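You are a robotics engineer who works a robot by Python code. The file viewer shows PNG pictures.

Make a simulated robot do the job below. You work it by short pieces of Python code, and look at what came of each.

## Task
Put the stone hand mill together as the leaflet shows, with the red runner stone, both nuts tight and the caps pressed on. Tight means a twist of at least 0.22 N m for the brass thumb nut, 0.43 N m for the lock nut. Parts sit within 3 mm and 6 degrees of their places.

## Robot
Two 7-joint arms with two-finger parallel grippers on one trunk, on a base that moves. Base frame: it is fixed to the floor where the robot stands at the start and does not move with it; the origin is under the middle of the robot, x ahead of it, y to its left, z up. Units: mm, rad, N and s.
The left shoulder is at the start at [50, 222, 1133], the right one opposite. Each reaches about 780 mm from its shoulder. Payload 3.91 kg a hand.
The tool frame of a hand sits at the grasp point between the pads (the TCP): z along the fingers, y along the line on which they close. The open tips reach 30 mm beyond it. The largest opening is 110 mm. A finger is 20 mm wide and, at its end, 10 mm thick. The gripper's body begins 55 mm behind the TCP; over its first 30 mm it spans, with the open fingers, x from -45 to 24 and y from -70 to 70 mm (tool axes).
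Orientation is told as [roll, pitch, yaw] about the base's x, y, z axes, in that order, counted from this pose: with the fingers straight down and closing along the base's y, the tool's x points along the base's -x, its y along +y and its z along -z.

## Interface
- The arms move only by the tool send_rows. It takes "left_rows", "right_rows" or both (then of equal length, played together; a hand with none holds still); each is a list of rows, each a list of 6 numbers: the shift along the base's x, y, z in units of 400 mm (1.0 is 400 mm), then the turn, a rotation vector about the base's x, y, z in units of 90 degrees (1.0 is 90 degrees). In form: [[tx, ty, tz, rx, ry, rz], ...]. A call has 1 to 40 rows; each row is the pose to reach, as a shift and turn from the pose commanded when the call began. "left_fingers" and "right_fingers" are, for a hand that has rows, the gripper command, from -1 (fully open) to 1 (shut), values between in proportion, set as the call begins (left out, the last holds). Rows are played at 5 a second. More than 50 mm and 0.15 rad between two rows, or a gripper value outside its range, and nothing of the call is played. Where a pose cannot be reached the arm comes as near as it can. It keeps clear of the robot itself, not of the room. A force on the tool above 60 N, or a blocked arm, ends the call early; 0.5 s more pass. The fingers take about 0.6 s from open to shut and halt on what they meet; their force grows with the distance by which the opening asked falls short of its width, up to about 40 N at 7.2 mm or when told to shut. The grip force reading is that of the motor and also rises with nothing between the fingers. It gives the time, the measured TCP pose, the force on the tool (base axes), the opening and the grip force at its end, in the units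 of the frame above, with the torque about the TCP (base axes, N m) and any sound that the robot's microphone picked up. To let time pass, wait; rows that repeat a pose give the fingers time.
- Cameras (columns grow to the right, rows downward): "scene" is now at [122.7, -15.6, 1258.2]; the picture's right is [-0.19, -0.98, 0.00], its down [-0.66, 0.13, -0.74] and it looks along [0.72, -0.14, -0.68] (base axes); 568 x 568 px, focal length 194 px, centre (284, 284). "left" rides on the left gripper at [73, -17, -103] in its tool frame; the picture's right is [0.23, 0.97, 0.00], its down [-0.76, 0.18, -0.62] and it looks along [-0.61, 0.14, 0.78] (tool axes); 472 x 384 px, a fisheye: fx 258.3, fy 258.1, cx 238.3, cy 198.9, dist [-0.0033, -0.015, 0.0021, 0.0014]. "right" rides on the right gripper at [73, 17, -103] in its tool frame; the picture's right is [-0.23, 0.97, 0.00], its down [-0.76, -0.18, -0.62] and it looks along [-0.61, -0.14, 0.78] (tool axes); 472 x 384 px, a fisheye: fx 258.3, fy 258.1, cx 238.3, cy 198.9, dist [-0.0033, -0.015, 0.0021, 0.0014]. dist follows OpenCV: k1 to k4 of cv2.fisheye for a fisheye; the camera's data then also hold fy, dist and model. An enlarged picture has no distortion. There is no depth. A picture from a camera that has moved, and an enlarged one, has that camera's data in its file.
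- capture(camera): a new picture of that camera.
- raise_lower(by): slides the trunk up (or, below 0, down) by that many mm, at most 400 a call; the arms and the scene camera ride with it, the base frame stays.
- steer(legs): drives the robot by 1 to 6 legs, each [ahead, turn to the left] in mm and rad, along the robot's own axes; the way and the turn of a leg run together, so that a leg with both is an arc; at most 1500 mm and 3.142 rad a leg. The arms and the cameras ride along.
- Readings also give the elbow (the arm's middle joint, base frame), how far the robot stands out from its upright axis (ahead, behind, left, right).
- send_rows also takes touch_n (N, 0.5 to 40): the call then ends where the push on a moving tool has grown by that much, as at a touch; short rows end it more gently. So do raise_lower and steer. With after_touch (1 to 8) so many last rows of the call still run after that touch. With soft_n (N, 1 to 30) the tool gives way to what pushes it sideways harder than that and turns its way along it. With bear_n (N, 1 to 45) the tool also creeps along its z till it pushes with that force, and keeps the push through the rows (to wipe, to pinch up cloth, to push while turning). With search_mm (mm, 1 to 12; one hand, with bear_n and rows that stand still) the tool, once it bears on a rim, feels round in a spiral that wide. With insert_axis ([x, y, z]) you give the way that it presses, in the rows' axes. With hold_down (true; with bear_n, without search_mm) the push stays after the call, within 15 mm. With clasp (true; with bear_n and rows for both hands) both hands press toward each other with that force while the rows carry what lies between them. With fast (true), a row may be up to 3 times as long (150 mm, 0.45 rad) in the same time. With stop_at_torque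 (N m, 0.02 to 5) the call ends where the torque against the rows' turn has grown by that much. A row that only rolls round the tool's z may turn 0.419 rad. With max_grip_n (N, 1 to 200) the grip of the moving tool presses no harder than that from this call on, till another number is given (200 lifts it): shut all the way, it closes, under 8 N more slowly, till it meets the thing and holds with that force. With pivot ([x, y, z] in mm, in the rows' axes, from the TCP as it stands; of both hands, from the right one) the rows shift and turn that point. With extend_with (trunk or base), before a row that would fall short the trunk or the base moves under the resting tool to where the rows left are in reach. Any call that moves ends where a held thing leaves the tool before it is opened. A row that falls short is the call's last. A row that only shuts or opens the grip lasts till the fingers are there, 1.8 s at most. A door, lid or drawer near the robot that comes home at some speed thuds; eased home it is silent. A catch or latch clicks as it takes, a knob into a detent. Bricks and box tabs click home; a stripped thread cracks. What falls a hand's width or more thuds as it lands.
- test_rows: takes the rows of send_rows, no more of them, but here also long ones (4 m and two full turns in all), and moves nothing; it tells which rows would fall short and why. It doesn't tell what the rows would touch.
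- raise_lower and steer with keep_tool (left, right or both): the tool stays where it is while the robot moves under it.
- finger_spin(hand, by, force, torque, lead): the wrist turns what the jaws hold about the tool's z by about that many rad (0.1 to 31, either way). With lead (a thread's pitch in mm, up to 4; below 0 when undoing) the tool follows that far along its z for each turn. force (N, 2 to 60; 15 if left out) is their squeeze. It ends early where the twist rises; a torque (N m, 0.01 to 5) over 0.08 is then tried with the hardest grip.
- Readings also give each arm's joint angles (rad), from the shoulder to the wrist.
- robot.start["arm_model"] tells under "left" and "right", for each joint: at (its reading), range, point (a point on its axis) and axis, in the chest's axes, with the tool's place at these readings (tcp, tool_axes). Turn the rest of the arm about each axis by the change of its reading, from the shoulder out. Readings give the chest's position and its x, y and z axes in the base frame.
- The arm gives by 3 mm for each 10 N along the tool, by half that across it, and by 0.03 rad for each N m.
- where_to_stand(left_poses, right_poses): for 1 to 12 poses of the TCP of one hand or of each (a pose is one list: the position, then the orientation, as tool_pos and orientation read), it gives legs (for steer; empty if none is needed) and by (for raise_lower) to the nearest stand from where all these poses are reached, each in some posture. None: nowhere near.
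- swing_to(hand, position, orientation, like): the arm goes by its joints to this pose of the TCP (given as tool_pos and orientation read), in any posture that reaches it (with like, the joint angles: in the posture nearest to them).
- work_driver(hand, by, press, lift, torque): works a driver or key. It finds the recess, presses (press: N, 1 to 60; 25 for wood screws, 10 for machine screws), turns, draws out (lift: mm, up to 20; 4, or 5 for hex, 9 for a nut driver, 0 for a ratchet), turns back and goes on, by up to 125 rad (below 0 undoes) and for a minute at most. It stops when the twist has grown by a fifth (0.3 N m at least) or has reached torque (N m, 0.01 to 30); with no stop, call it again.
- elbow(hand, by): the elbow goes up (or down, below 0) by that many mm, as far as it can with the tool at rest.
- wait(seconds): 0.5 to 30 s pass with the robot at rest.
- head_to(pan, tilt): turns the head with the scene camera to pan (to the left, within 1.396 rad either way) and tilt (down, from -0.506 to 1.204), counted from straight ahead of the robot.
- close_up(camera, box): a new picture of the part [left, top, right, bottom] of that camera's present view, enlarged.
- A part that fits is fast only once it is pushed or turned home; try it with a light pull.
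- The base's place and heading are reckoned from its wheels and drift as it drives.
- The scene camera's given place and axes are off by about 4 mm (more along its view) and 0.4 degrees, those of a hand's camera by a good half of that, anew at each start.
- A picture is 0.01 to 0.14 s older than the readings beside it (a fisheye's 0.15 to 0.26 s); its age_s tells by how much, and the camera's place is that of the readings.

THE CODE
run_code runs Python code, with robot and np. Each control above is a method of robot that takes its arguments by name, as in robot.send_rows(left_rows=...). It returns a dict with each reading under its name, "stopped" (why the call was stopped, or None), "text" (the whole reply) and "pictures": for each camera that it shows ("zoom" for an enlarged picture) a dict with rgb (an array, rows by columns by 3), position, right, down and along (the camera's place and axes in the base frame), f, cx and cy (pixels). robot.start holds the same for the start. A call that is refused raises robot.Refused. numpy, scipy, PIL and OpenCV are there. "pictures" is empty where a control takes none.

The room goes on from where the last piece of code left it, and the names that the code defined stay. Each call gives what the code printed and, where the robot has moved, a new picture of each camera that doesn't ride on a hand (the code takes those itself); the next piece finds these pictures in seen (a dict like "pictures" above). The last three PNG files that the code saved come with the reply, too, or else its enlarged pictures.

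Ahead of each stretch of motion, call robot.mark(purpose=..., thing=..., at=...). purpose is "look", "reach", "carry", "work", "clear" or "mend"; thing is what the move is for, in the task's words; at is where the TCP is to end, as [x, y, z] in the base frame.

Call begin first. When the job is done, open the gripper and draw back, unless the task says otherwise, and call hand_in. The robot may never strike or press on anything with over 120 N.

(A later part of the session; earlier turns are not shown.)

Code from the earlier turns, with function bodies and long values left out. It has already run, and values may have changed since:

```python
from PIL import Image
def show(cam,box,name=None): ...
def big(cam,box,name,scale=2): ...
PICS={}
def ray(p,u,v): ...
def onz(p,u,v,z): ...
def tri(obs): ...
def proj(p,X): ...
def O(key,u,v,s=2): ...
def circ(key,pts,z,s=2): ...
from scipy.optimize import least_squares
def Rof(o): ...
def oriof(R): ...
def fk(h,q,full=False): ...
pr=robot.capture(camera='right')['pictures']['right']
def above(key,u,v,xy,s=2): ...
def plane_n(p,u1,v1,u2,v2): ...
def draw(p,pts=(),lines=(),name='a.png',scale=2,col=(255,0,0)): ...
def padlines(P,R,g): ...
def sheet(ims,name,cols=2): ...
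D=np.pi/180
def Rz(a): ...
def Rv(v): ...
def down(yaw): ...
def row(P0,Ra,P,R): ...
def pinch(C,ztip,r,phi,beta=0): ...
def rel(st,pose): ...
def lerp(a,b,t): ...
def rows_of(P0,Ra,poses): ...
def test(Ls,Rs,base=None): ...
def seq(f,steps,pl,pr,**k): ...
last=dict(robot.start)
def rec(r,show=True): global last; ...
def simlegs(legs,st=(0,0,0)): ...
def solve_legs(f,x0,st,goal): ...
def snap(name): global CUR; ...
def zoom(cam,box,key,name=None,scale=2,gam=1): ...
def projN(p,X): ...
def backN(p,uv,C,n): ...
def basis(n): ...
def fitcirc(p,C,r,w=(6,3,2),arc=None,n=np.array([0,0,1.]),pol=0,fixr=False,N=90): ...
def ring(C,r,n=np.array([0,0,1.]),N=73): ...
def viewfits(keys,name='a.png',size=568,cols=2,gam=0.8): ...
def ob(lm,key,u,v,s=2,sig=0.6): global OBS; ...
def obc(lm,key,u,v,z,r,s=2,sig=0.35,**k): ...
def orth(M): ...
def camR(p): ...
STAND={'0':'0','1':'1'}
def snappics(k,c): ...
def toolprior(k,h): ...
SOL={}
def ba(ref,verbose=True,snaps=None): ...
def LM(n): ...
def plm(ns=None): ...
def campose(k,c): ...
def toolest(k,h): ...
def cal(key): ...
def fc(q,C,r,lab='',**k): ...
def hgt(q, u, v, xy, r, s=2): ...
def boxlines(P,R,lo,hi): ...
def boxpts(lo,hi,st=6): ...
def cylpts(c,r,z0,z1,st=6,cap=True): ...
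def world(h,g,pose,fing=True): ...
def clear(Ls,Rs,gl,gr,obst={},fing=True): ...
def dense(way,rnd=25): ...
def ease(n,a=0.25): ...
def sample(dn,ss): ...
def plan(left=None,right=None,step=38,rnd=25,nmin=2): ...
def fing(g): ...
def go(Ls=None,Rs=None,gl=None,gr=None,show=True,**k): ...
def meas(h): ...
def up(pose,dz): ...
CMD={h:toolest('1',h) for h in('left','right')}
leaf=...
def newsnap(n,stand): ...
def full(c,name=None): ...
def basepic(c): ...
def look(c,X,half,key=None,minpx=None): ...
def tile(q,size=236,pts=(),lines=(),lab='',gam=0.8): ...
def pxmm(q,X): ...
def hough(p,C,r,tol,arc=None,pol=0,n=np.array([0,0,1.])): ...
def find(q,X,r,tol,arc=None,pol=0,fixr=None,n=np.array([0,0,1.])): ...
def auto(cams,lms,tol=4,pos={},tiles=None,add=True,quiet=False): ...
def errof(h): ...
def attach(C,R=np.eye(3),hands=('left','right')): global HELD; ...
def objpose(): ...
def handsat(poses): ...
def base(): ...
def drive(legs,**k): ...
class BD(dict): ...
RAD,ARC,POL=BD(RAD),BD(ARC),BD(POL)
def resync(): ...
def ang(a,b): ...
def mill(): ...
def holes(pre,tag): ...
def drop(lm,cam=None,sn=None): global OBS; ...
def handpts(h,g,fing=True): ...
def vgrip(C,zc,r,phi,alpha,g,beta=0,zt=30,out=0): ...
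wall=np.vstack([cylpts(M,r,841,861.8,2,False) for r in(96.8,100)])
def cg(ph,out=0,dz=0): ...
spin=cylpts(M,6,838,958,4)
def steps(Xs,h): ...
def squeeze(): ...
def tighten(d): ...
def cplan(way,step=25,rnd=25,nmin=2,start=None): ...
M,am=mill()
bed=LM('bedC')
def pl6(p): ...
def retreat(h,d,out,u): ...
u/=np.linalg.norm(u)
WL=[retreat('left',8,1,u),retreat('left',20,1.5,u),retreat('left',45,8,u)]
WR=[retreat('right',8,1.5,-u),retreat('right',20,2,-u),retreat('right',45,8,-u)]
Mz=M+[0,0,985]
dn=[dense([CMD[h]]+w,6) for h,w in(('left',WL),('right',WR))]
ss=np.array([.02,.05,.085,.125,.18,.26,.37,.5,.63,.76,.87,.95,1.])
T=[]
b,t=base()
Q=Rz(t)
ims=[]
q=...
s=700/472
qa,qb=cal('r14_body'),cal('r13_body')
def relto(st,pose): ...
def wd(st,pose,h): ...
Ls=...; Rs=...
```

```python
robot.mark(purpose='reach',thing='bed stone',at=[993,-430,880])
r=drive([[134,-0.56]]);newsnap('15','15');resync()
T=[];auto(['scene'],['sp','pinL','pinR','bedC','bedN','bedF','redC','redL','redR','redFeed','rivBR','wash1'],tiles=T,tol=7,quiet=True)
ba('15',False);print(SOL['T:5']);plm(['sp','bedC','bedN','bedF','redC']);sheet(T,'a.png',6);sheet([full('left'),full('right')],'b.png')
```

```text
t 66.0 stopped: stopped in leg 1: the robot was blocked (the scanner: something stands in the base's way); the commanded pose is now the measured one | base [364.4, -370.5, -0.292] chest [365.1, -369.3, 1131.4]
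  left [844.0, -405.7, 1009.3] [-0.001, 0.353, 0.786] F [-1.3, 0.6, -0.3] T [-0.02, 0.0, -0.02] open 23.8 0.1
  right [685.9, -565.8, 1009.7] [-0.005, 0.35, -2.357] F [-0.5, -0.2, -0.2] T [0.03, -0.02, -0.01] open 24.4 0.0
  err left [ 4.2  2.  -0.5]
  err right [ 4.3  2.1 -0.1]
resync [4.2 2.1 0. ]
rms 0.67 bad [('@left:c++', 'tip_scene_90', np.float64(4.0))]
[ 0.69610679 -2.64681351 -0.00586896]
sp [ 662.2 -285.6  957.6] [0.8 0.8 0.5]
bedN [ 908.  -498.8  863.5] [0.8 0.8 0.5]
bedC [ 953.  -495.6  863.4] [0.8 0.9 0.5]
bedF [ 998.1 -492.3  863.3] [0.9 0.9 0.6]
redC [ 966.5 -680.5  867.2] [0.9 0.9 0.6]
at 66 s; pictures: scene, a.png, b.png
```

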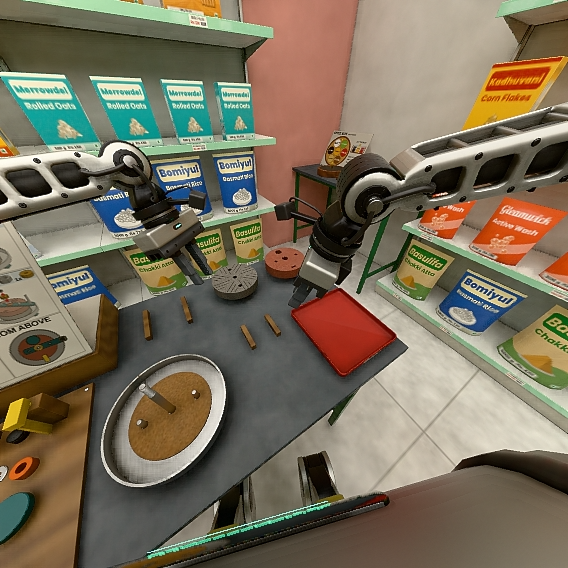

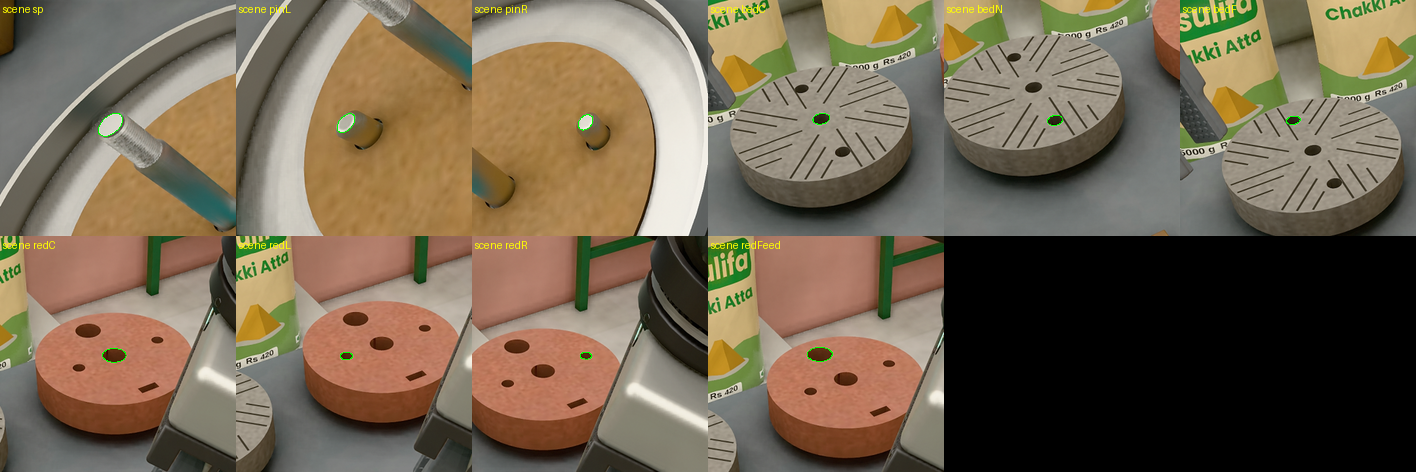

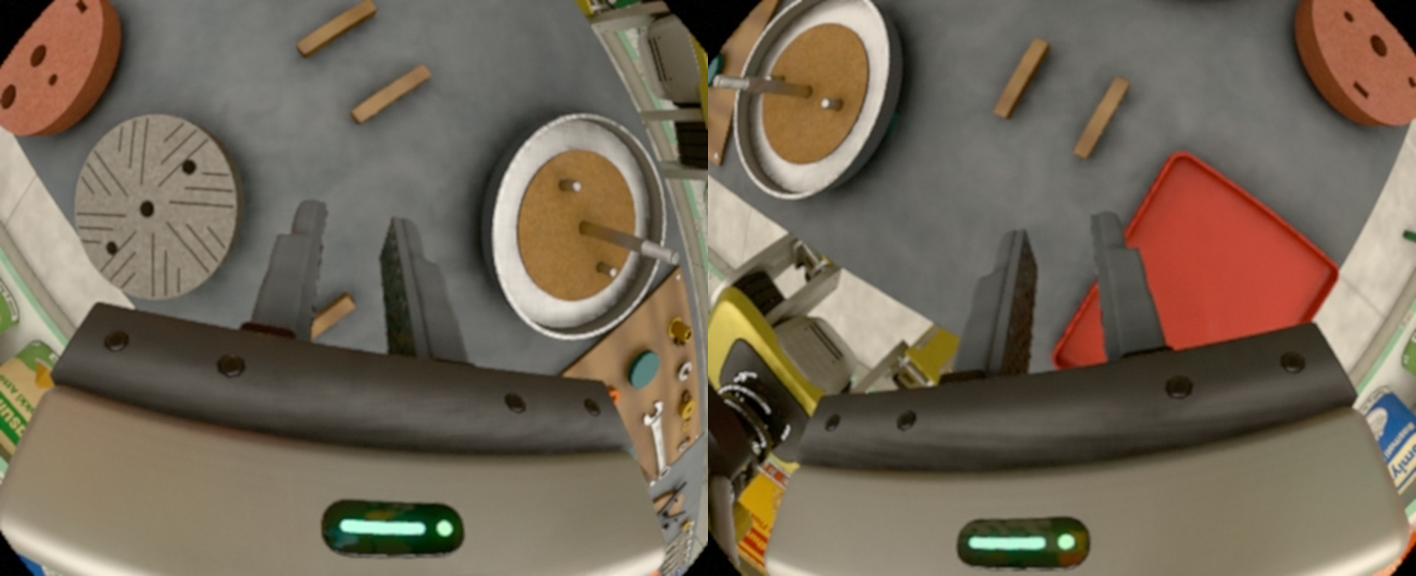

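```python
pr['snap']='0';pr['cam']='right';PICS['r0']=pr
qa,qb=cal('s0_floor'),cal('r0')
A=tri([(qa,283/2,330/2),(qb,683/2,231/2)]);B=tri([(qa,897/2,190/2),(cal('r0_a'),112/2,123/2)]);print('shelf',A,B)
print('knee L',tri([(qa,330/2,772/2),(qb,640/2,8/2)]))
T=[];auto(['left'],['bedC','bedN','bedF','redC','pinL','pinR','sp'],tiles=T,quiet=True);auto(['right'],['pinR','redC','redL'],tiles=T,quiet=True);ba('15',False)
for h in CMD: print(h,errof(h).round(1))
b,t=base();Q=Rz(t);cur=(b[0],b[1],t);bed=LM('bedC');red=LM('redC');M,am=mill();print(bed,red,M)
for ph in(60,65,70,75):
  for al,be in((20,0),(20,6),(20,10)):
    l,r_=vgrip(bed,851,70,ph*D,al*D,34,-be*D,out=-10),vgrip(bed,851,70,(ph-180)*D,al*D,34,be*D,out=-10)
    print(ph,al,be,wd(cur,l,'left'),wd(cur,r_,'right'),end=' | ')
  print()
sheet(T,'a.png',6)
```

```text
shelf (array([688.9, 234.9, 219.7]), [1.42, 1.42]) (array([ 765.5, -767.5,  201. ]), [1.61, 1.61])
knee L (array([192.9, 122.7, 460.5]), [2.02, 2.02])
rms 0.67 bad [('@left:c++', 'tip_scene_90', np.float64(4.0))]
left [-0.7 -0.6 -0.1]
right [ 0.1 -0.3  0. ]
[ 954.03402093 -495.83221512  863.3594537 ] [ 967.42869381 -680.78964608  867.18387022] [ 663.1291202  -285.60565403    0.        ]
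60 20 0 590 540 | 60 20 6 569 522 | 60 20 10 556 510 | 
65 20 0 577 552 | 65 20 6 557 532 | 65 20 10 543 520 | 
70 20 0 565 563 | 70 20 6 544 543 | 70 20 10 531 530 | 
75 20 0 553 575 | 75 20 6 532 555 | 75 20 10 518 541 |
at 66 s; pictures: a.png
```

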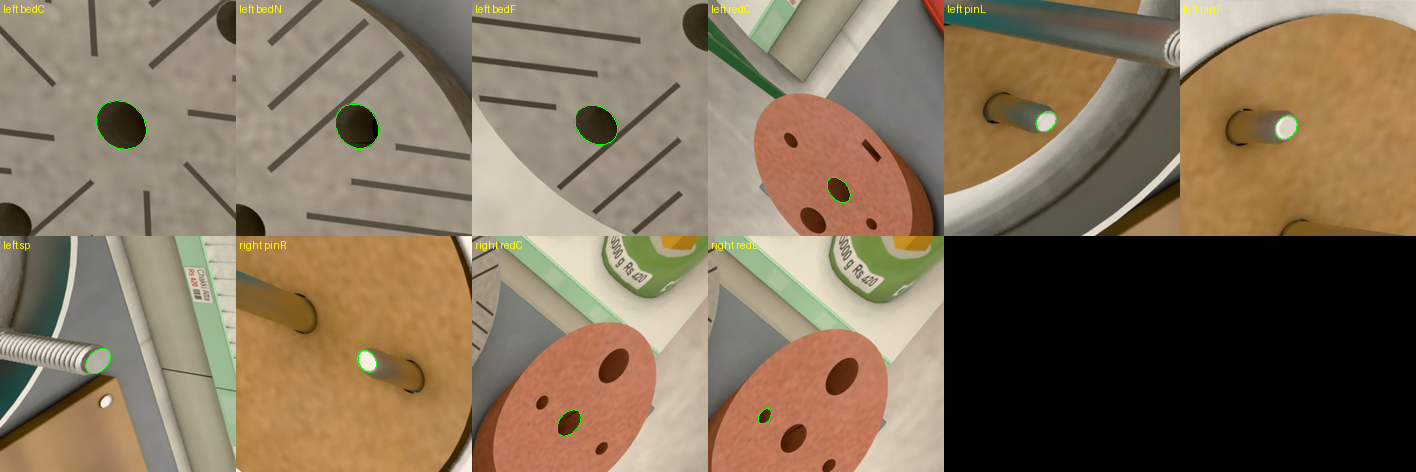

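```python
PH=68;AL=20*D;BE=6*D;G=34
def sg_(C,zc,ph,out=0,dz=0,be=None):
    be=BE if be is None else be
    return vgrip(C,zc+dz,70,ph*D,AL,G,-be,out=out),vgrip(C,zc+dz,70,(ph-180)*D,AL,G,be,out=out)
zc=bed[2]-12.5
redpts=cylpts(red,70,835,867.2,3);bedpts=cylpts(bed,70,835,863.4,2);wall=np.vstack([cylpts(M,r,841,861.8,1.5,False) for r in(96.8,100)]);spin=cylpts(M,6,838,958,4)
l,r_=sg_(bed,zc,PH,5);print('open',clear([l],[r_],G,G,{'red':redpts,'bed':bedpts}))
l,r_=sg_(bed,zc,PH,-13);print('squeezed',clear([l],[r_],G,G))
l,r_=sg_(M,872.3-12.5,PH+90,0);print('placed',clear([l],[r_],G,G,{'wall':wall,'spin':spin}))
P2=simlegs([[-100,0.74]],cur);print(P2)
tl=[(cur,bed,zc,0),(cur,bed+[-20,0,0],zc+60,0),(cur,(790,-490),985,25),(P2,M,985,90),(P2,M,860,90)]
X=[[relto(s_,p) for p in sg_(C,z,PH+ro,-6)] for s_,C,z,ro in tl]
hv=sg_(bed,zc,PH,6,24);hi=sg_(bed,zc,PH,14,65)
Ls,Rs=plan([hi[0],hv[0]],[hi[1],hv[1]],step=30)
print(len(Ls),clear(Ls,Rs,G,G,{'red':redpts,'bed':bedpts,'leaf':leaf}))
t_=test(Ls+[x[0] for x in X],Rs+[x[1] for x in X],CMD);print(t_)
if t_.startswith('every'):
    r=go(Ls,Rs,G,G);print(r['left_joint angles'],r['right_joint angles'],r['left_elbow'],r['right_elbow'])
    newsnap('16','15');T=[];auto(['left'],['bedC','bedF','bedN'],tiles=T);auto(['right'],['bedC','bedN','bedF','redL'],tiles=T);auto(['scene'],['sp','pinL','pinR'],tiles=T,quiet=True)
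    ba('15',False);plm(['bedC','bedN','bedF']);sheet(T,'a.png',5);sheet([full('left'),full('right')],'b.png')
    for h in CMD: print(h,errof(h).round(1))
```

```text
open {'hands': (73.4, 0), 'L-red': (175.6, 0), 'R-red': (13.9, 0), 'L-bed': (4.9, 0), 'R-bed': (4.9, 0)}
squeezed {'hands': (37.4, 0)}
placed {'hands': (63.4, 0), 'L-wall': (1.9, 0), 'R-wall': (1.9, 0), 'L-spin': (56.3, 0), 'R-spin': (56.3, 0)}
(np.float64(266.96325529050193), np.float64(-378.1155166228789), 0.448)
13 {'hands': (75.4, 12), 'L-red': (176.9, 12), 'R-red': (21.8, 12), 'L-bed': (11.3, 12), 'R-bed': (11.3, 12), 'L-leaf': (113.7, 9), 'R-leaf': (355.8, 12)}
every row is in reach
t 69.1 stopped: None | base [364.4, -370.5, -0.292] chest [364.7, -368.3, 1130.2]
  left [984.8, -409.3, 899.4] [-0.112, 0.347, 1.141] F [-0.2, 0.4, -0.4] T [0.0, -0.01, 0.01] open 33.7 0.0
  right [915.7, -581.1, 898.4] [0.109, 0.347, -1.93] F [-0.5, 0.0, -0.5] T [-0.01, 0.03, -0.03] open 34.1 0.0
  >> left joints allow a turn about the tool's z of: [1.745, -4.363] | right joints allow a turn about the tool's z of: [4.189, -2.094] | stops so far: 1
  err left [-1.9 -1.2 -0.1] [-0.    -0.001 -0.008]
  err right [-0.9  0.5 -1.1] [ 0.001  0.002 -0.012]
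[1.517, 0.401, -1.674, 0.88, -1.227, 1.229, -1.281] [1.628, 0.255, -1.904, 1.018, -1.159, 1.014, -0.836] [772.3, -157.9, 1112.9] [612.6, -736.6, 1140.2]
  left bedC off [-0.7 -0.7] d 13.2 med 0.11 
  left bedF off [-0.8 -0.8] d 11.5 med 0.1 
  left bedN off [-0.5 -0.7] d 11.4 med 0.08 
  right bedC off [-0.2  0.8] d 13.3 med 0.11 
  right bedN off [-0.3  0.7] d 11.5 med 0.12 
  right redL off [-0.5  0.4] d 10.9 med 0.08 
rms 0.66 bad [('@left:c++', 'tip_scene_90', np.float64(4.0))]
bedN [ 908.7 -499.   863.5] [0.3 0.3 0.5]
bedC [ 953.7 -495.9  863.5] [0.3 0.3 0.5]
bedF [ 998.7 -492.7  863.4] [0.3 0.3 0.5]
left [-0.9 -1.4  0.9]
right [-0.5 -0.  -0.7]
at 69 s; pictures: scene, a.png, b.png
```

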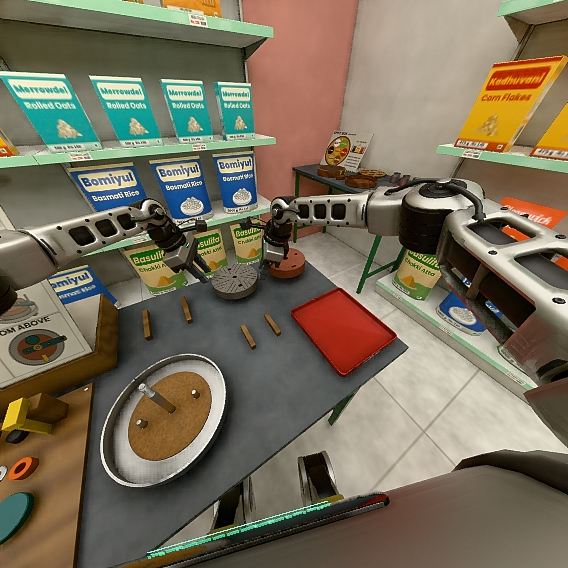

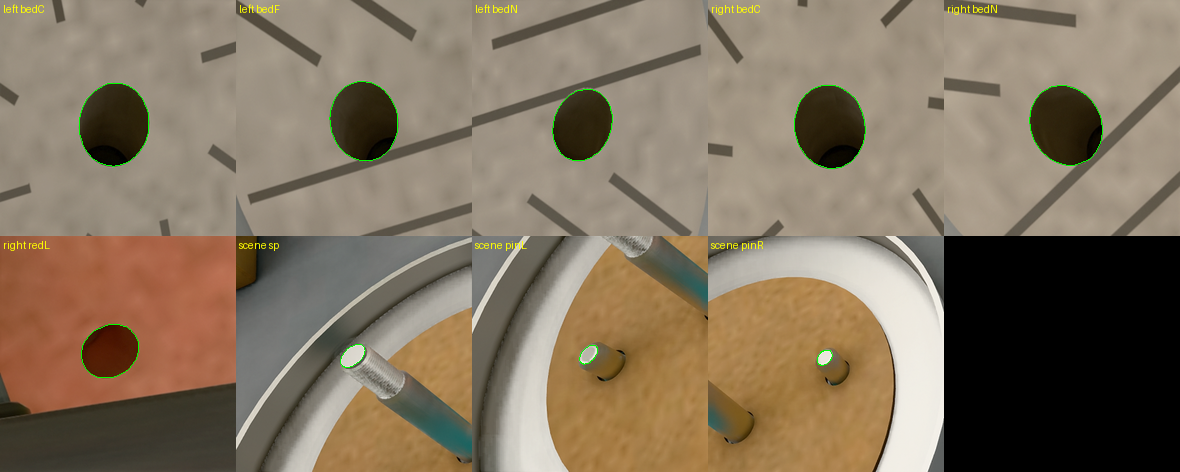

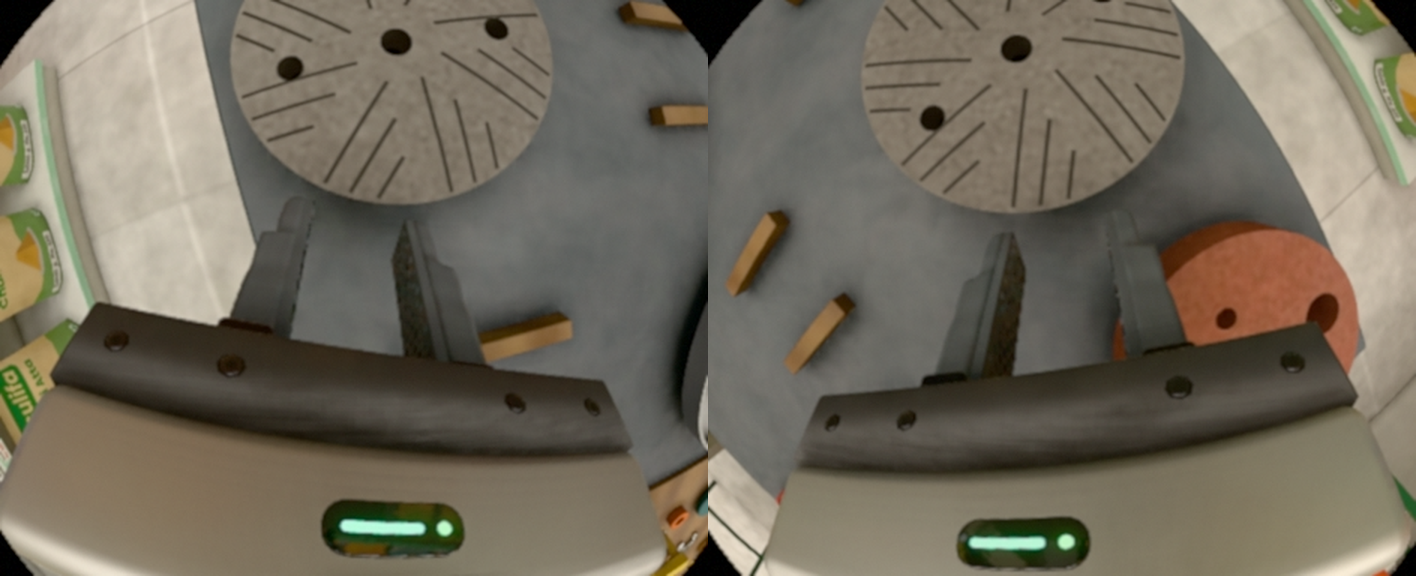

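```python
bed=LM('bedC');zc=bed[2]-11.5;eL,eR=errof('left'),errof('right')
w=[sg_(bed,zc,PH,4,2),sg_(bed,zc,PH,0.3,0)]
Ls,Rs=plan([up(x[0],-eL) for x in w],[up(x[1],-eR) for x in w],step=6,rnd=3)
r=go(Ls,Rs);squeeze()
robot.mark(purpose='carry',thing='bed stone',at=[585,-255,890])
def cgo(poses,force,start,show=True,**k):
    """poses of the held disc's centre, from its pose `start`; both hands clasp it"""
    rows=rows_of(*start,poses);pv=[float(v) for v in start[0]-meas('right')[0]]
    r=rec(robot.send_rows(left_rows=rows,right_rows=rows,pivot=pv,clasp=True,bear_n=force,**k),show)
    extra=[l for l in r['text'].split('\n') if not l.startswith(('t:','left_','right_','trunk','robot x','stands','chest','head','left joints','right joints'))]
    if extra: print('  >>',' | '.join(extra))
    for h in CMD: CMD[h]=meas(h)
    squeeze();return r
a0=ang(LM('bedN'),LM('bedF'));OBJ=(bed.copy(),Rz(a0))
r=cgo([OBJ]*3,28,OBJ)
newsnap('17','15');sheet([full('left'),full('right')],'b.png')
```

```text
t 70.5 stopped: None | base [364.4, -370.5, -0.292] chest [364.7, -368.3, 1130.2]
  left [983.6, -409.6, 875.9] [-0.112, 0.347, 1.142] F [-0.5, -0.8, 0.6] T [-0.01, 0.04, 0.02] open 33.7 0.1
  right [919.2, -577.8, 876.3] [0.109, 0.347, -1.93] F [0.5, 0.0, 0.1] T [0.03, 0.03, 0.02] open 34.1 0.0
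  >> left joints allow a turn about the tool's z of: [1.745, -4.538] | right joints allow a turn about the tool's z of: [4.189, -2.094] | stops so far: 1
  err left [-1.5  2.4  0.1] [-0.    -0.001 -0.007]
  err right [ 0.3 -1.5 -1.1] [ 0.001  0.002 -0.012]
squeeze -0.9 -0.2 net [ 0.  -0.8  0.7]
t 71.4 stopped: None | base [364.3, -370.5, -0.292] chest [364.3, -368.1, 1130.2]
  left [985.0, -413.6, 875.1] [-0.11, 0.319, 1.157] F [6.9, 21.2, -0.8] T [0.54, -0.17, 0.05] open 34.5 2.8
  right [921.3, -574.3, 876.1] [0.103, 0.316, -1.93] F [-11.6, -20.4, 1.0] T [-0.52, 0.33, 0.22] open 34.7 2.8
  >> stops so far: 1
squeeze 22.3 23.2 net [-4.7  0.8  0.2]
at 71 s; pictures: scene, b.png
```

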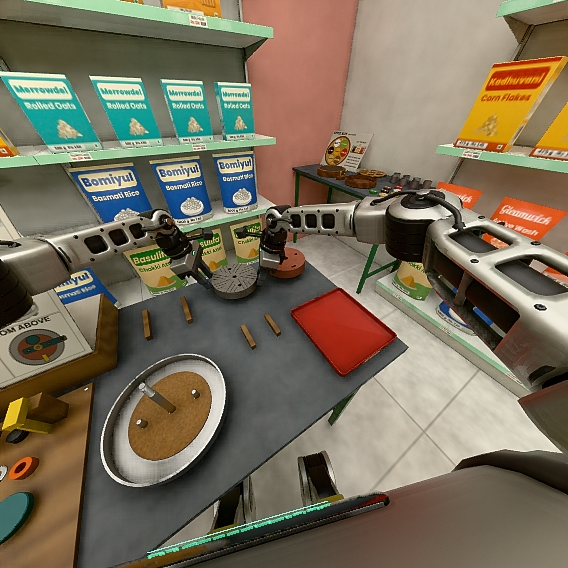

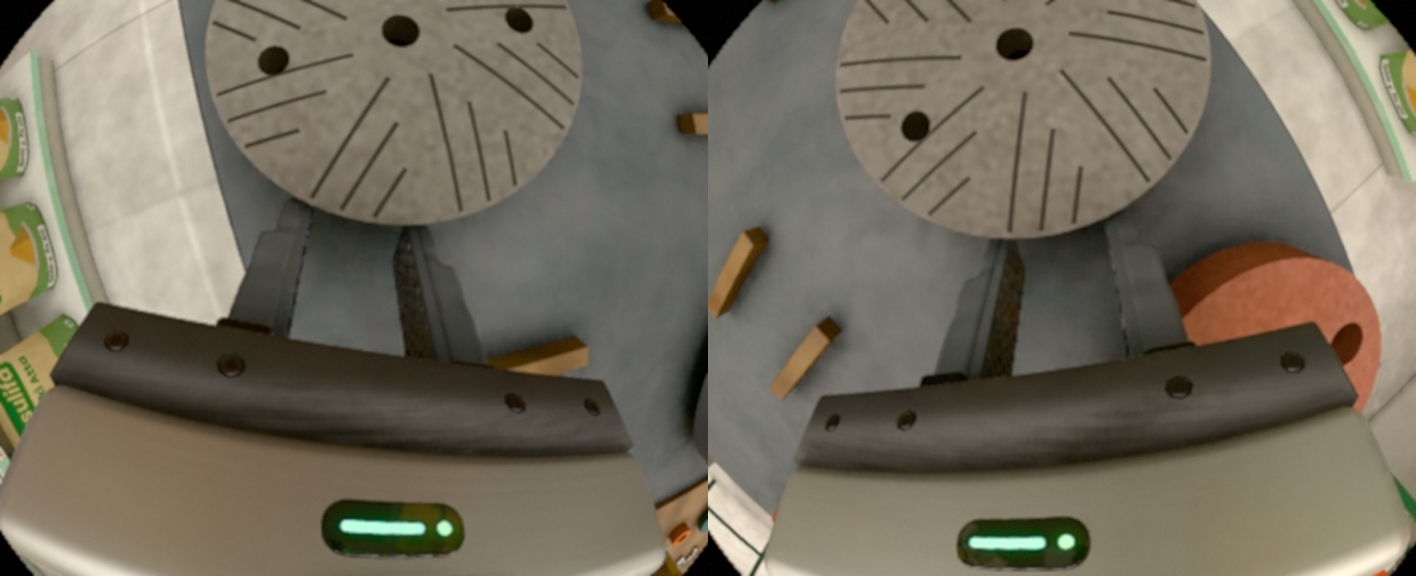

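```python
def tool_ft(h):
    R=meas(h)[1];F=R.T@np.array(last[h+'_ft_force']);T=R.T@np.array(last[h+'_ft_torque'])*1000-np.cross([10,0,30],F);return F.round(1),T.round()
print(tool_ft('left'),tool_ft('right'))
def held(pre='bed',guess=None,name='a.png',extra=(),lms=None):
    """measure the held disc; returns its centre and turn"""
    C,R=guess;tag='#'+CUR
    pos={pre+'C'+tag:C,pre+'N'+tag:C-45*R[:,0],pre+'F'+tag:C+45*R[:,0]} if lms is None else {k+tag:C+R@np.array(v) for k,v in lms.items()}
    T=[];o=auto(['left','right'],list(pos),pos=pos,tiles=T,quiet=True,add=False,tol=5)
    for cam,l in extra: auto([cam],l,tiles=T,quiet=True)
    both=[k for k in pos if('left',k) in o and('right',k) in o]
    for k in both:
        for c in('left','right'): q,f=o[c,k];ob(k,q['key'],*f['uv'],s=1,sig=max(.4,.1*pxmm(q,f['C'])))
    ba(STAND[CUR],False);sheet(T,name,6)
    loc={k:R.T@(pos[k]-C) for k in pos};ob_=[(cal(q['key']),f,loc[k],RAD[k]) for(c,k),(q,f) in o.items()]
    def res(x):
        Rr=Rv(x[3:])@R;e=[]
        for q,f,l,rr in ob_: X=x[:3]+Rr@l;e+=list((projN(q,X)[0]-f['uv'])/pxmm(q,X)/0.15)
        return np.r_[e,x[3:5]/0.03]
    s=least_squares(res,np.r_[C,0,0,0]);Cn,Rn=s.x[:3],Rv(s.x[3:])@R
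    print('held',Cn.round(2),'yaw',round(np.arctan2(Rn[1,0],Rn[0,0])/D,2),'tilt deg',(Rn[:2,2]/D).round(2),'n',len(ob_),'res',np.abs(s.fun).max().round(1))
    for h in('left','right'):
        P,Rt=toolest(CUR,h);print('  ',h,'tips below top',[round(-(Rn.T@(P+Rt@[10,sy*last[h+'_opening']/2,30]-Cn))[2],1) for sy in(1,-1)],'radius',[round(np.linalg.norm((Rn.T@(P+Rt@[10,sy*last[h+'_opening']/2,30]-Cn))[:2]),1) for sy in(1,-1)])
    return Cn,Rn
OBJ=held('bed',OBJ)
r=cgo([up(OBJ,z) for z in(0,1.5,4,8,12,15,15)],28,OBJ)
print(tool_ft('left'),tool_ft('right'))
newsnap('18','15');OBJ=held('bed',up(OBJ,13))
```

```text
(array([-21.3,   1.5,  -6.4]), array([  3.,   9., -20.])) (array([-21.7,  -2.8,  -8.5]), array([ 103.,  -16., -203.]))
rms 0.66 bad [('@left:c++', 'tip_scene_90', np.float64(4.0))]
held [ 955.56 -495.6   862.81] yaw 3.36 tilt deg [0.04 0.  ] n 5 res 1.1
   left tips below top [np.float64(14.4), np.float64(10.8)] radius [np.float64(69.7), np.float64(69.6)]
   right tips below top [np.float64(10.6), np.float64(14.0)] radius [np.float64(69.4), np.float64(69.3)]
t 73.2 stopped: None | base [364.5, -370.4, -0.292] chest [364.1, -369.4, 1130.9]
  left [977.6, -426.4, 892.9] [-0.116, 0.337, 1.145] F [0.9, 2.4, 2.3] T [-0.06, 0.07, -0.02] open 33.8 0.1
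  right [925.7, -558.9, 894.1] [0.11, 0.34, -1.919] F [-2.1, -2.4, 2.9] T [0.0, 0.12, 0.02] open 34.2 0.0
  >> stops so far: 1
squeeze 2.6 3.0 net [-1.2  0.   5.2]
(array([-1.7, -0.2, -3. ]), array([-49., 103.,  -2.])) (array([-1.8, -0.7, -3.8]), array([ 91., -26.,  22.]))
  left bedC#18 off [5.1 0.4] d 13.2 med 1.78 REJ
  left bedN#18 off [ 1.3 -0.8] d 11.1 med 1.33 REJ
  left bedF#18 off [ 0.7 -2.4] d 11.4 med 1.57 REJ
  right bedC#18 off [1.2 3.4] d 13.2 med 1.32 REJ
  right bedN#18 off [ 1.3 -2.7] d 11.0 med 1.24 REJ
  right bedF#18 off [ 1.2 -5. ] d 11.6 med 1.7 REJ
rms 0.66 bad [('@left:c++', 'tip_scene_90', np.float64(4.0))]
held [ 955.56 -495.6   875.81] yaw 3.36 tilt deg [0.04 0.  ] n 0 res 0.0
   left tips below top [np.float64(9.8), np.float64(6.1)] radius [np.float64(54.9), np.float64(53.3)]
   right tips below top [np.float64(4.5), np.float64(8.1)] radius [np.float64(53.0), np.float64(53.8)]
at 73 s; pictures: scene, a.png
```

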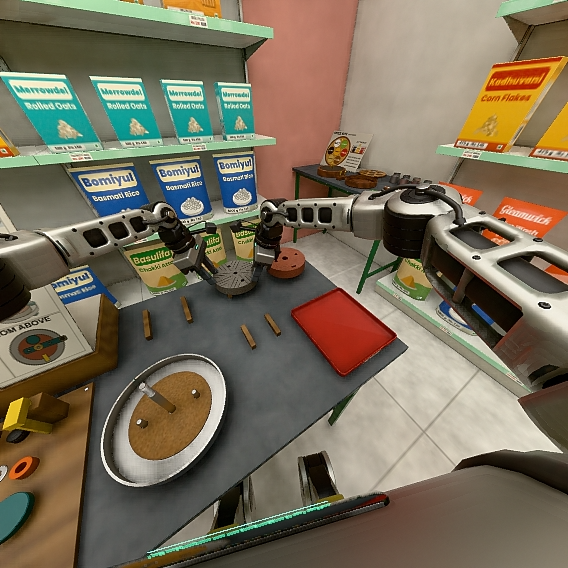

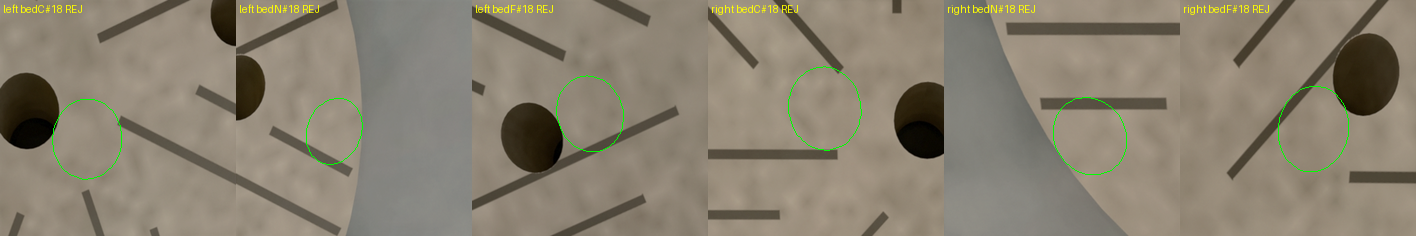

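```python
print(last['text'])
sheet([full('left'),full('right')],'a.png')
T=[tile(look('scene',bed,130),size=800)];sheet(T,'b.png',1)
```

```text
t: 73.2
left_tool_pos: [977.6, -426.4, 892.9]
left_orientation: [-0.116, 0.337, 1.145]
left_ft_force: [0.9, 2.4, 2.3]
left_ft_torque: [-0.06, 0.07, -0.02]
left_opening: 33.8
left_gripper_force: 0.1
left_joint angles: [1.506, 0.365, -1.679, 0.885, -1.251, 1.206, -1.237]
left_elbow: [774.9, -169.6, 1111.1]
right_tool_pos: [925.7, -558.9, 894.1]
right_orientation: [0.11, 0.34, -1.919]
right_ft_force: [-2.1, -2.4, 2.9]
right_ft_torque: [0.0, 0.12, 0.02]
right_opening: 34.2
right_gripper_force: 0.0
right_joint angles: [1.604, 0.178, -1.894, 0.942, -1.168, 1.021, -0.836]
right_elbow: [623.7, -713.3, 1129.6]
left joints allow a turn about the tool's z of: [1.745, -4.363]
right joints allow a turn about the tool's z of: [4.014, -2.094]
trunk travel left (down, up): [-374.0, 109.0]
robot x, y, heading: [364.5, -370.4, -0.292]
stands out: [659.0, 293.0, 374.0, 328.0]
chest position: [364.1, -369.4, 1130.9]
chest axes: [[0.9575, -0.2884, 0.0009], [0.2884, 0.9575, 0.0], [-0.0009, 0.0003, 1.0]]
head pan, tilt: [-0.187, 0.742]
stops so far: 1
at 73 s; pictures: a.png, b.png
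```

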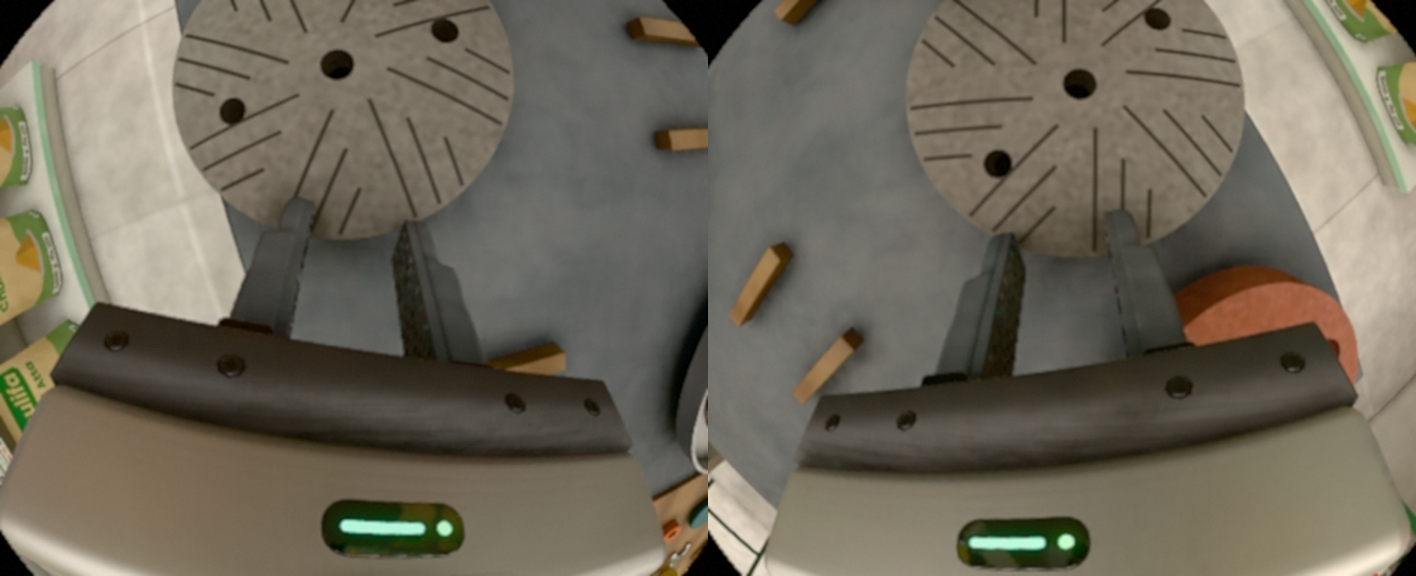

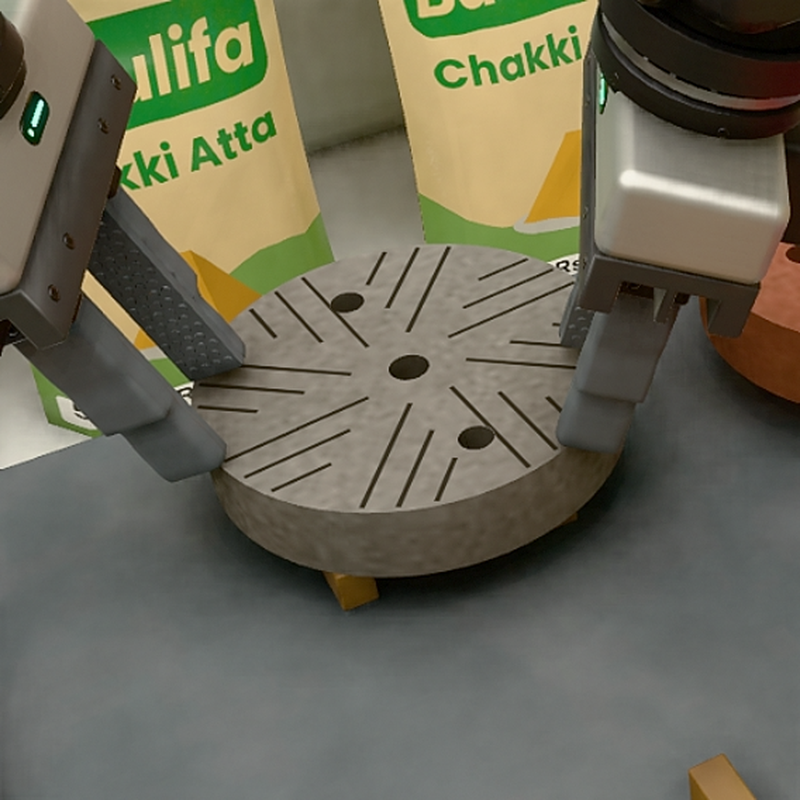

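```python
robot.mark(purpose='mend',thing='bed stone',at=[1005,-425,880])
for h in CMD: CMD[h]=toolest(CUR,h)
u=CMD['left'][0]-CMD['right'][0];u[2]=0;u/=np.linalg.norm(u)
r=go([up(CMD['left'],[0,0,4]),up(CMD['left'],u*3+[0,0,10])],[up(CMD['right'],[0,0,4]),up(CMD['right'],-u*3+[0,0,10])])
newsnap('19','15')
q=basepic('left');g0=onz(q,337/1.5,64/1.5,863.4);print(g0)
qq=cal('l18');n_,f_=onz(qq,445/1.5,30/1.5,863.4),onz(qq,232/1.5,111/1.5,863.4);g0=onz(qq,337/1.5,64/1.5,863.4);print(g0,n_,f_)
OBJ=held('bed',(g0,Rz(ang(n_,f_))),extra=[('scene',['sp','pinL','pinR']),('right',['redL'])])
for h in CMD: print(h,errof(h).round(1))
```

```text
t 74.0 stopped: None | base [364.4, -370.5, -0.292] chest [364.9, -367.9, 1129.4]
  left [978.5, -429.5, 901.2] [-0.115, 0.352, 1.143] F [0.3, 0.1, -0.6] T [0.0, 0.04, -0.01] open 33.8 0.1
  right [925.3, -562.1, 901.1] [0.107, 0.351, -1.922] F [0.7, -0.3, -0.8] T [0.04, 0.0, -0.03] open 34.0 0.0
  >> left joints allow a turn about the tool's z of: [1.745, -4.363] | right joints allow a turn about the tool's z of: [4.014, -2.094] | stops so far: 1
  err left [-0.1 -4.2 -1.5] [-0.013  0.007 -0.002]
  err right [ 0.7 -0.2 -3.2] [ 0.01  -0.002 -0.001]
[ 971.43473464 -509.92439484  863.4       ]
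[ 971.54426035 -505.82761604  863.4       ] [ 926.85590613 -514.71783854  863.4       ] [1016.08684758 -496.81500758  863.4       ]
  right redL off [0.9 4.1] d 10.7 med 1.03 REJ
rms 0.65 bad [('@left:c++', 'tip_scene_90', np.float64(3.9))]
held [ 972.21 -503.52  865.01] yaw 10.99 tilt deg [0.06 0.01] n 6 res 0.7
   left tips below top [np.float64(-9.5), np.float64(-13.2)] radius [np.float64(63.2), np.float64(51.5)]
   right tips below top [np.float64(-13.9), np.float64(-10.5)] radius [np.float64(51.8), np.float64(63.4)]
left [-0.5 -3.7 -1.8]
right [-0.   0.6 -2.5]
at 74 s; pictures: scene, a.png
```

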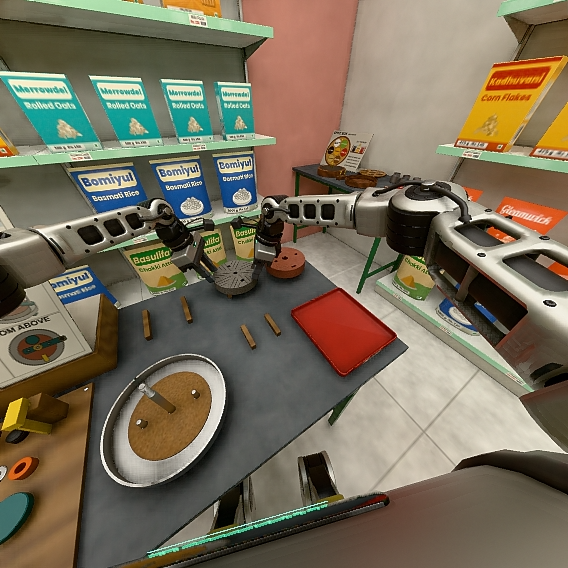

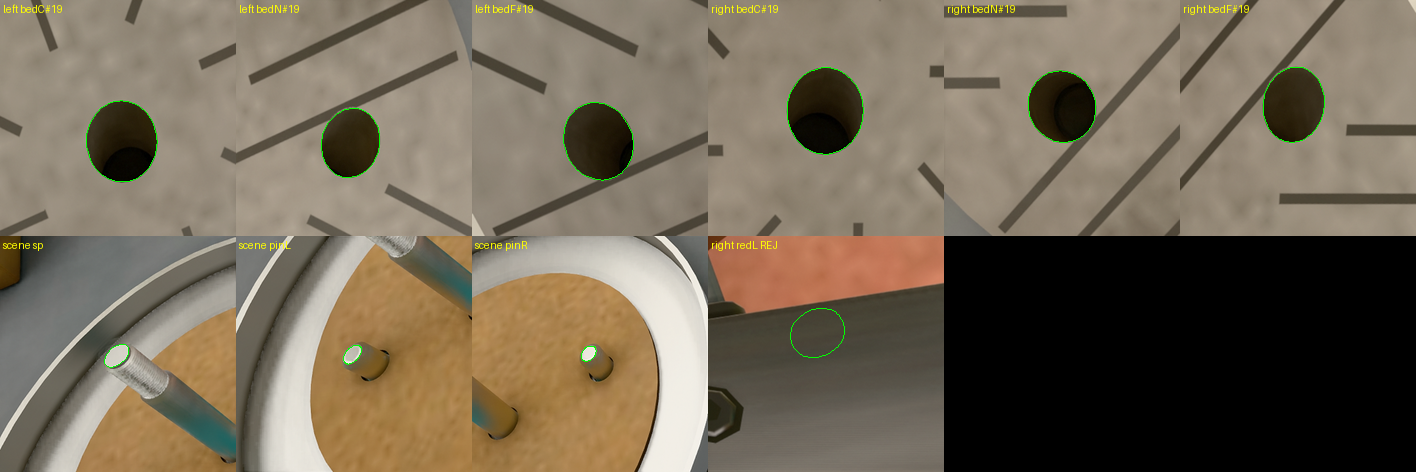

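```python
for h in CMD: CMD[h]=toolest(CUR,h)
bed=OBJ[0].copy();bed[2]=863.4;OBJ=(bed,Rz(11*D));bedpts=cylpts(bed,70,835,863.4,2)
AL=25*D;G=98;zc=bed[2]-12.5
for ph in(66,68,70,72):
    for be in(3,4,5):
        l,r_=sg_(bed,zc,ph,5,0,be*D);print(ph,be,wd(cur,l,'left'),wd(cur,r_,'right'),end=' | ')
    print()
PH=71;BE=4*D
l,r_=sg_(bed,zc,PH,5);print('open',clear([l],[r_],G,G,{'red':redpts,'bed':bedpts}))
l,r_=sg_(bed,zc,PH,-18);print('squeezed',clear([l],[r_],G,G))
l,r_=sg_(M,872.3-12.5,PH+83,-2);print('placed',clear([l],[r_],G+3,G+3,{'wall':wall,'spin':spin}))
P2=simlegs([[-100,0.74]],cur)
tl=[(cur,bed,zc,0),(cur,bed+[-20,0,0],zc+60,0),(cur,(790,-490),985,25),(P2,M,985,83),(P2,M,860,83)]
X=[[relto(s_,p) for p in sg_(C,z,PH+ro,-6)] for s_,C,z,ro in tl]
hv=sg_(bed,zc,PH,6,24)
Ls,Rs=plan([up(hv[0],4),hv[0]],[up(hv[1],4),hv[1]],step=10,rnd=3)
print(len(Ls),clear(Ls,Rs,G,G,{'red':redpts,'bed':bedpts,'leaf':leaf}),clear(Ls[:3],Rs[:3],60,60,{'bed':bedpts}))
t_=test(Ls+[x[0] for x in X],Rs+[x[1] for x in X],CMD);print(t_)
if t_.startswith('every'):
    r=go(Ls,Rs,G,G);print(r['left_joint angles'],r['right_joint angles'],r['left_elbow'],r['right_elbow'])
    newsnap('20','15');OBJ=held('bed',OBJ,extra=[('scene',['sp','pinL','pinR']),('right',['redL','redC'])]);sheet([full('left'),full('right')],'b.png')
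    for h in CMD: print(h,errof(h).round(1))
```

```text
66 3 587 559 | 66 4 583 556 | 66 5 580 553 | 
68 3 581 564 | 68 4 578 561 | 68 5 575 558 | 
70 3 576 569 | 70 4 573 566 | 70 5 569 563 | 
72 3 570 574 | 72 4 567 571 | 72 5 564 568 | 
open {'hands': (67.1, 0), 'L-red': (154.3, 0), 'R-red': (14.7, 0), 'L-bed': (3.8, 0), 'R-bed': (3.8, 0)}
squeezed {'hands': (21.1, 0)}
placed {'hands': (53.1, 0), 'L-wall': (1.7, 0), 'R-wall': (1.7, 0), 'L-spin': (54.0, 0), 'R-spin': (53.8, 0)}
6 {'hands': (36.1, 0), 'L-red': (150.2, 0), 'R-red': (23.8, 5), 'L-bed': (9.2, 5), 'R-bed': (9.2, 5), 'L-leaf': (134.2, 4), 'R-leaf': (339.8, 0)} {'hands': (36.1, 0), 'L-bed': (9.0, 2), 'R-bed': (9.2, 2)}
every row is in reach
t 75.6 stopped: None | base [364.4, -370.5, -0.292] chest [364.8, -368.0, 1129.5]
  left [995.0, -428.1, 897.5] [-0.076, 0.432, 1.206] F [0.4, -0.9, 0.3] T [0.01, -0.02, 0.03] open 97.9 0.2
  right [944.8, -576.0, 897.6] [0.077, 0.432, -1.873] F [-0.1, -0.1, -0.7] T [0.04, 0.02, -0.03] open 98.1 0.1
  >> left joints allow a turn about the tool's z of: [1.571, -4.363] | right joints allow a turn about the tool's z of: [4.363, -1.92] | stops so far: 1
  err left [-1.   1.3 -0.3] [ 0.003 -0.    -0.001]
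  err right [-0.5  0.6 -0.2] [-0.003  0.001 -0.003]
[1.477, 0.305, -1.613, 0.681, -1.168, 1.264, -1.335] [1.532, 0.129, -1.785, 0.686, -1.068, 1.122, -1.107] [771.6, -184.4, 1101.1] [626.7, -699.5, 1114.3]
  right redL off [-2.2 -3.1] d 11.0 med 1.34 REJ
  right redC off [2.9 2.9] d 20.7 med 1.15 REJ
rms 0.64 bad [('@left:c++', 'tip_scene_90', np.float64(3.9))]
held [ 971.37 -503.07  864.57] yaw 10.96 tilt deg [-0.18 -0.04] n 6 res 3.1
   left tips below top [np.float64(-7.2), np.float64(-13.7)] radius [np.float64(75.1), np.float64(74.2)]
   right tips below top [np.float64(-13.7), np.float64(-7.2)] radius [np.float64(74.7), np.float64(73.7)]
left [-1.4  0.9  0.3]
right [-0.2  0.7  0.1]
at 76 s; pictures: scene, a.png, b.png
```

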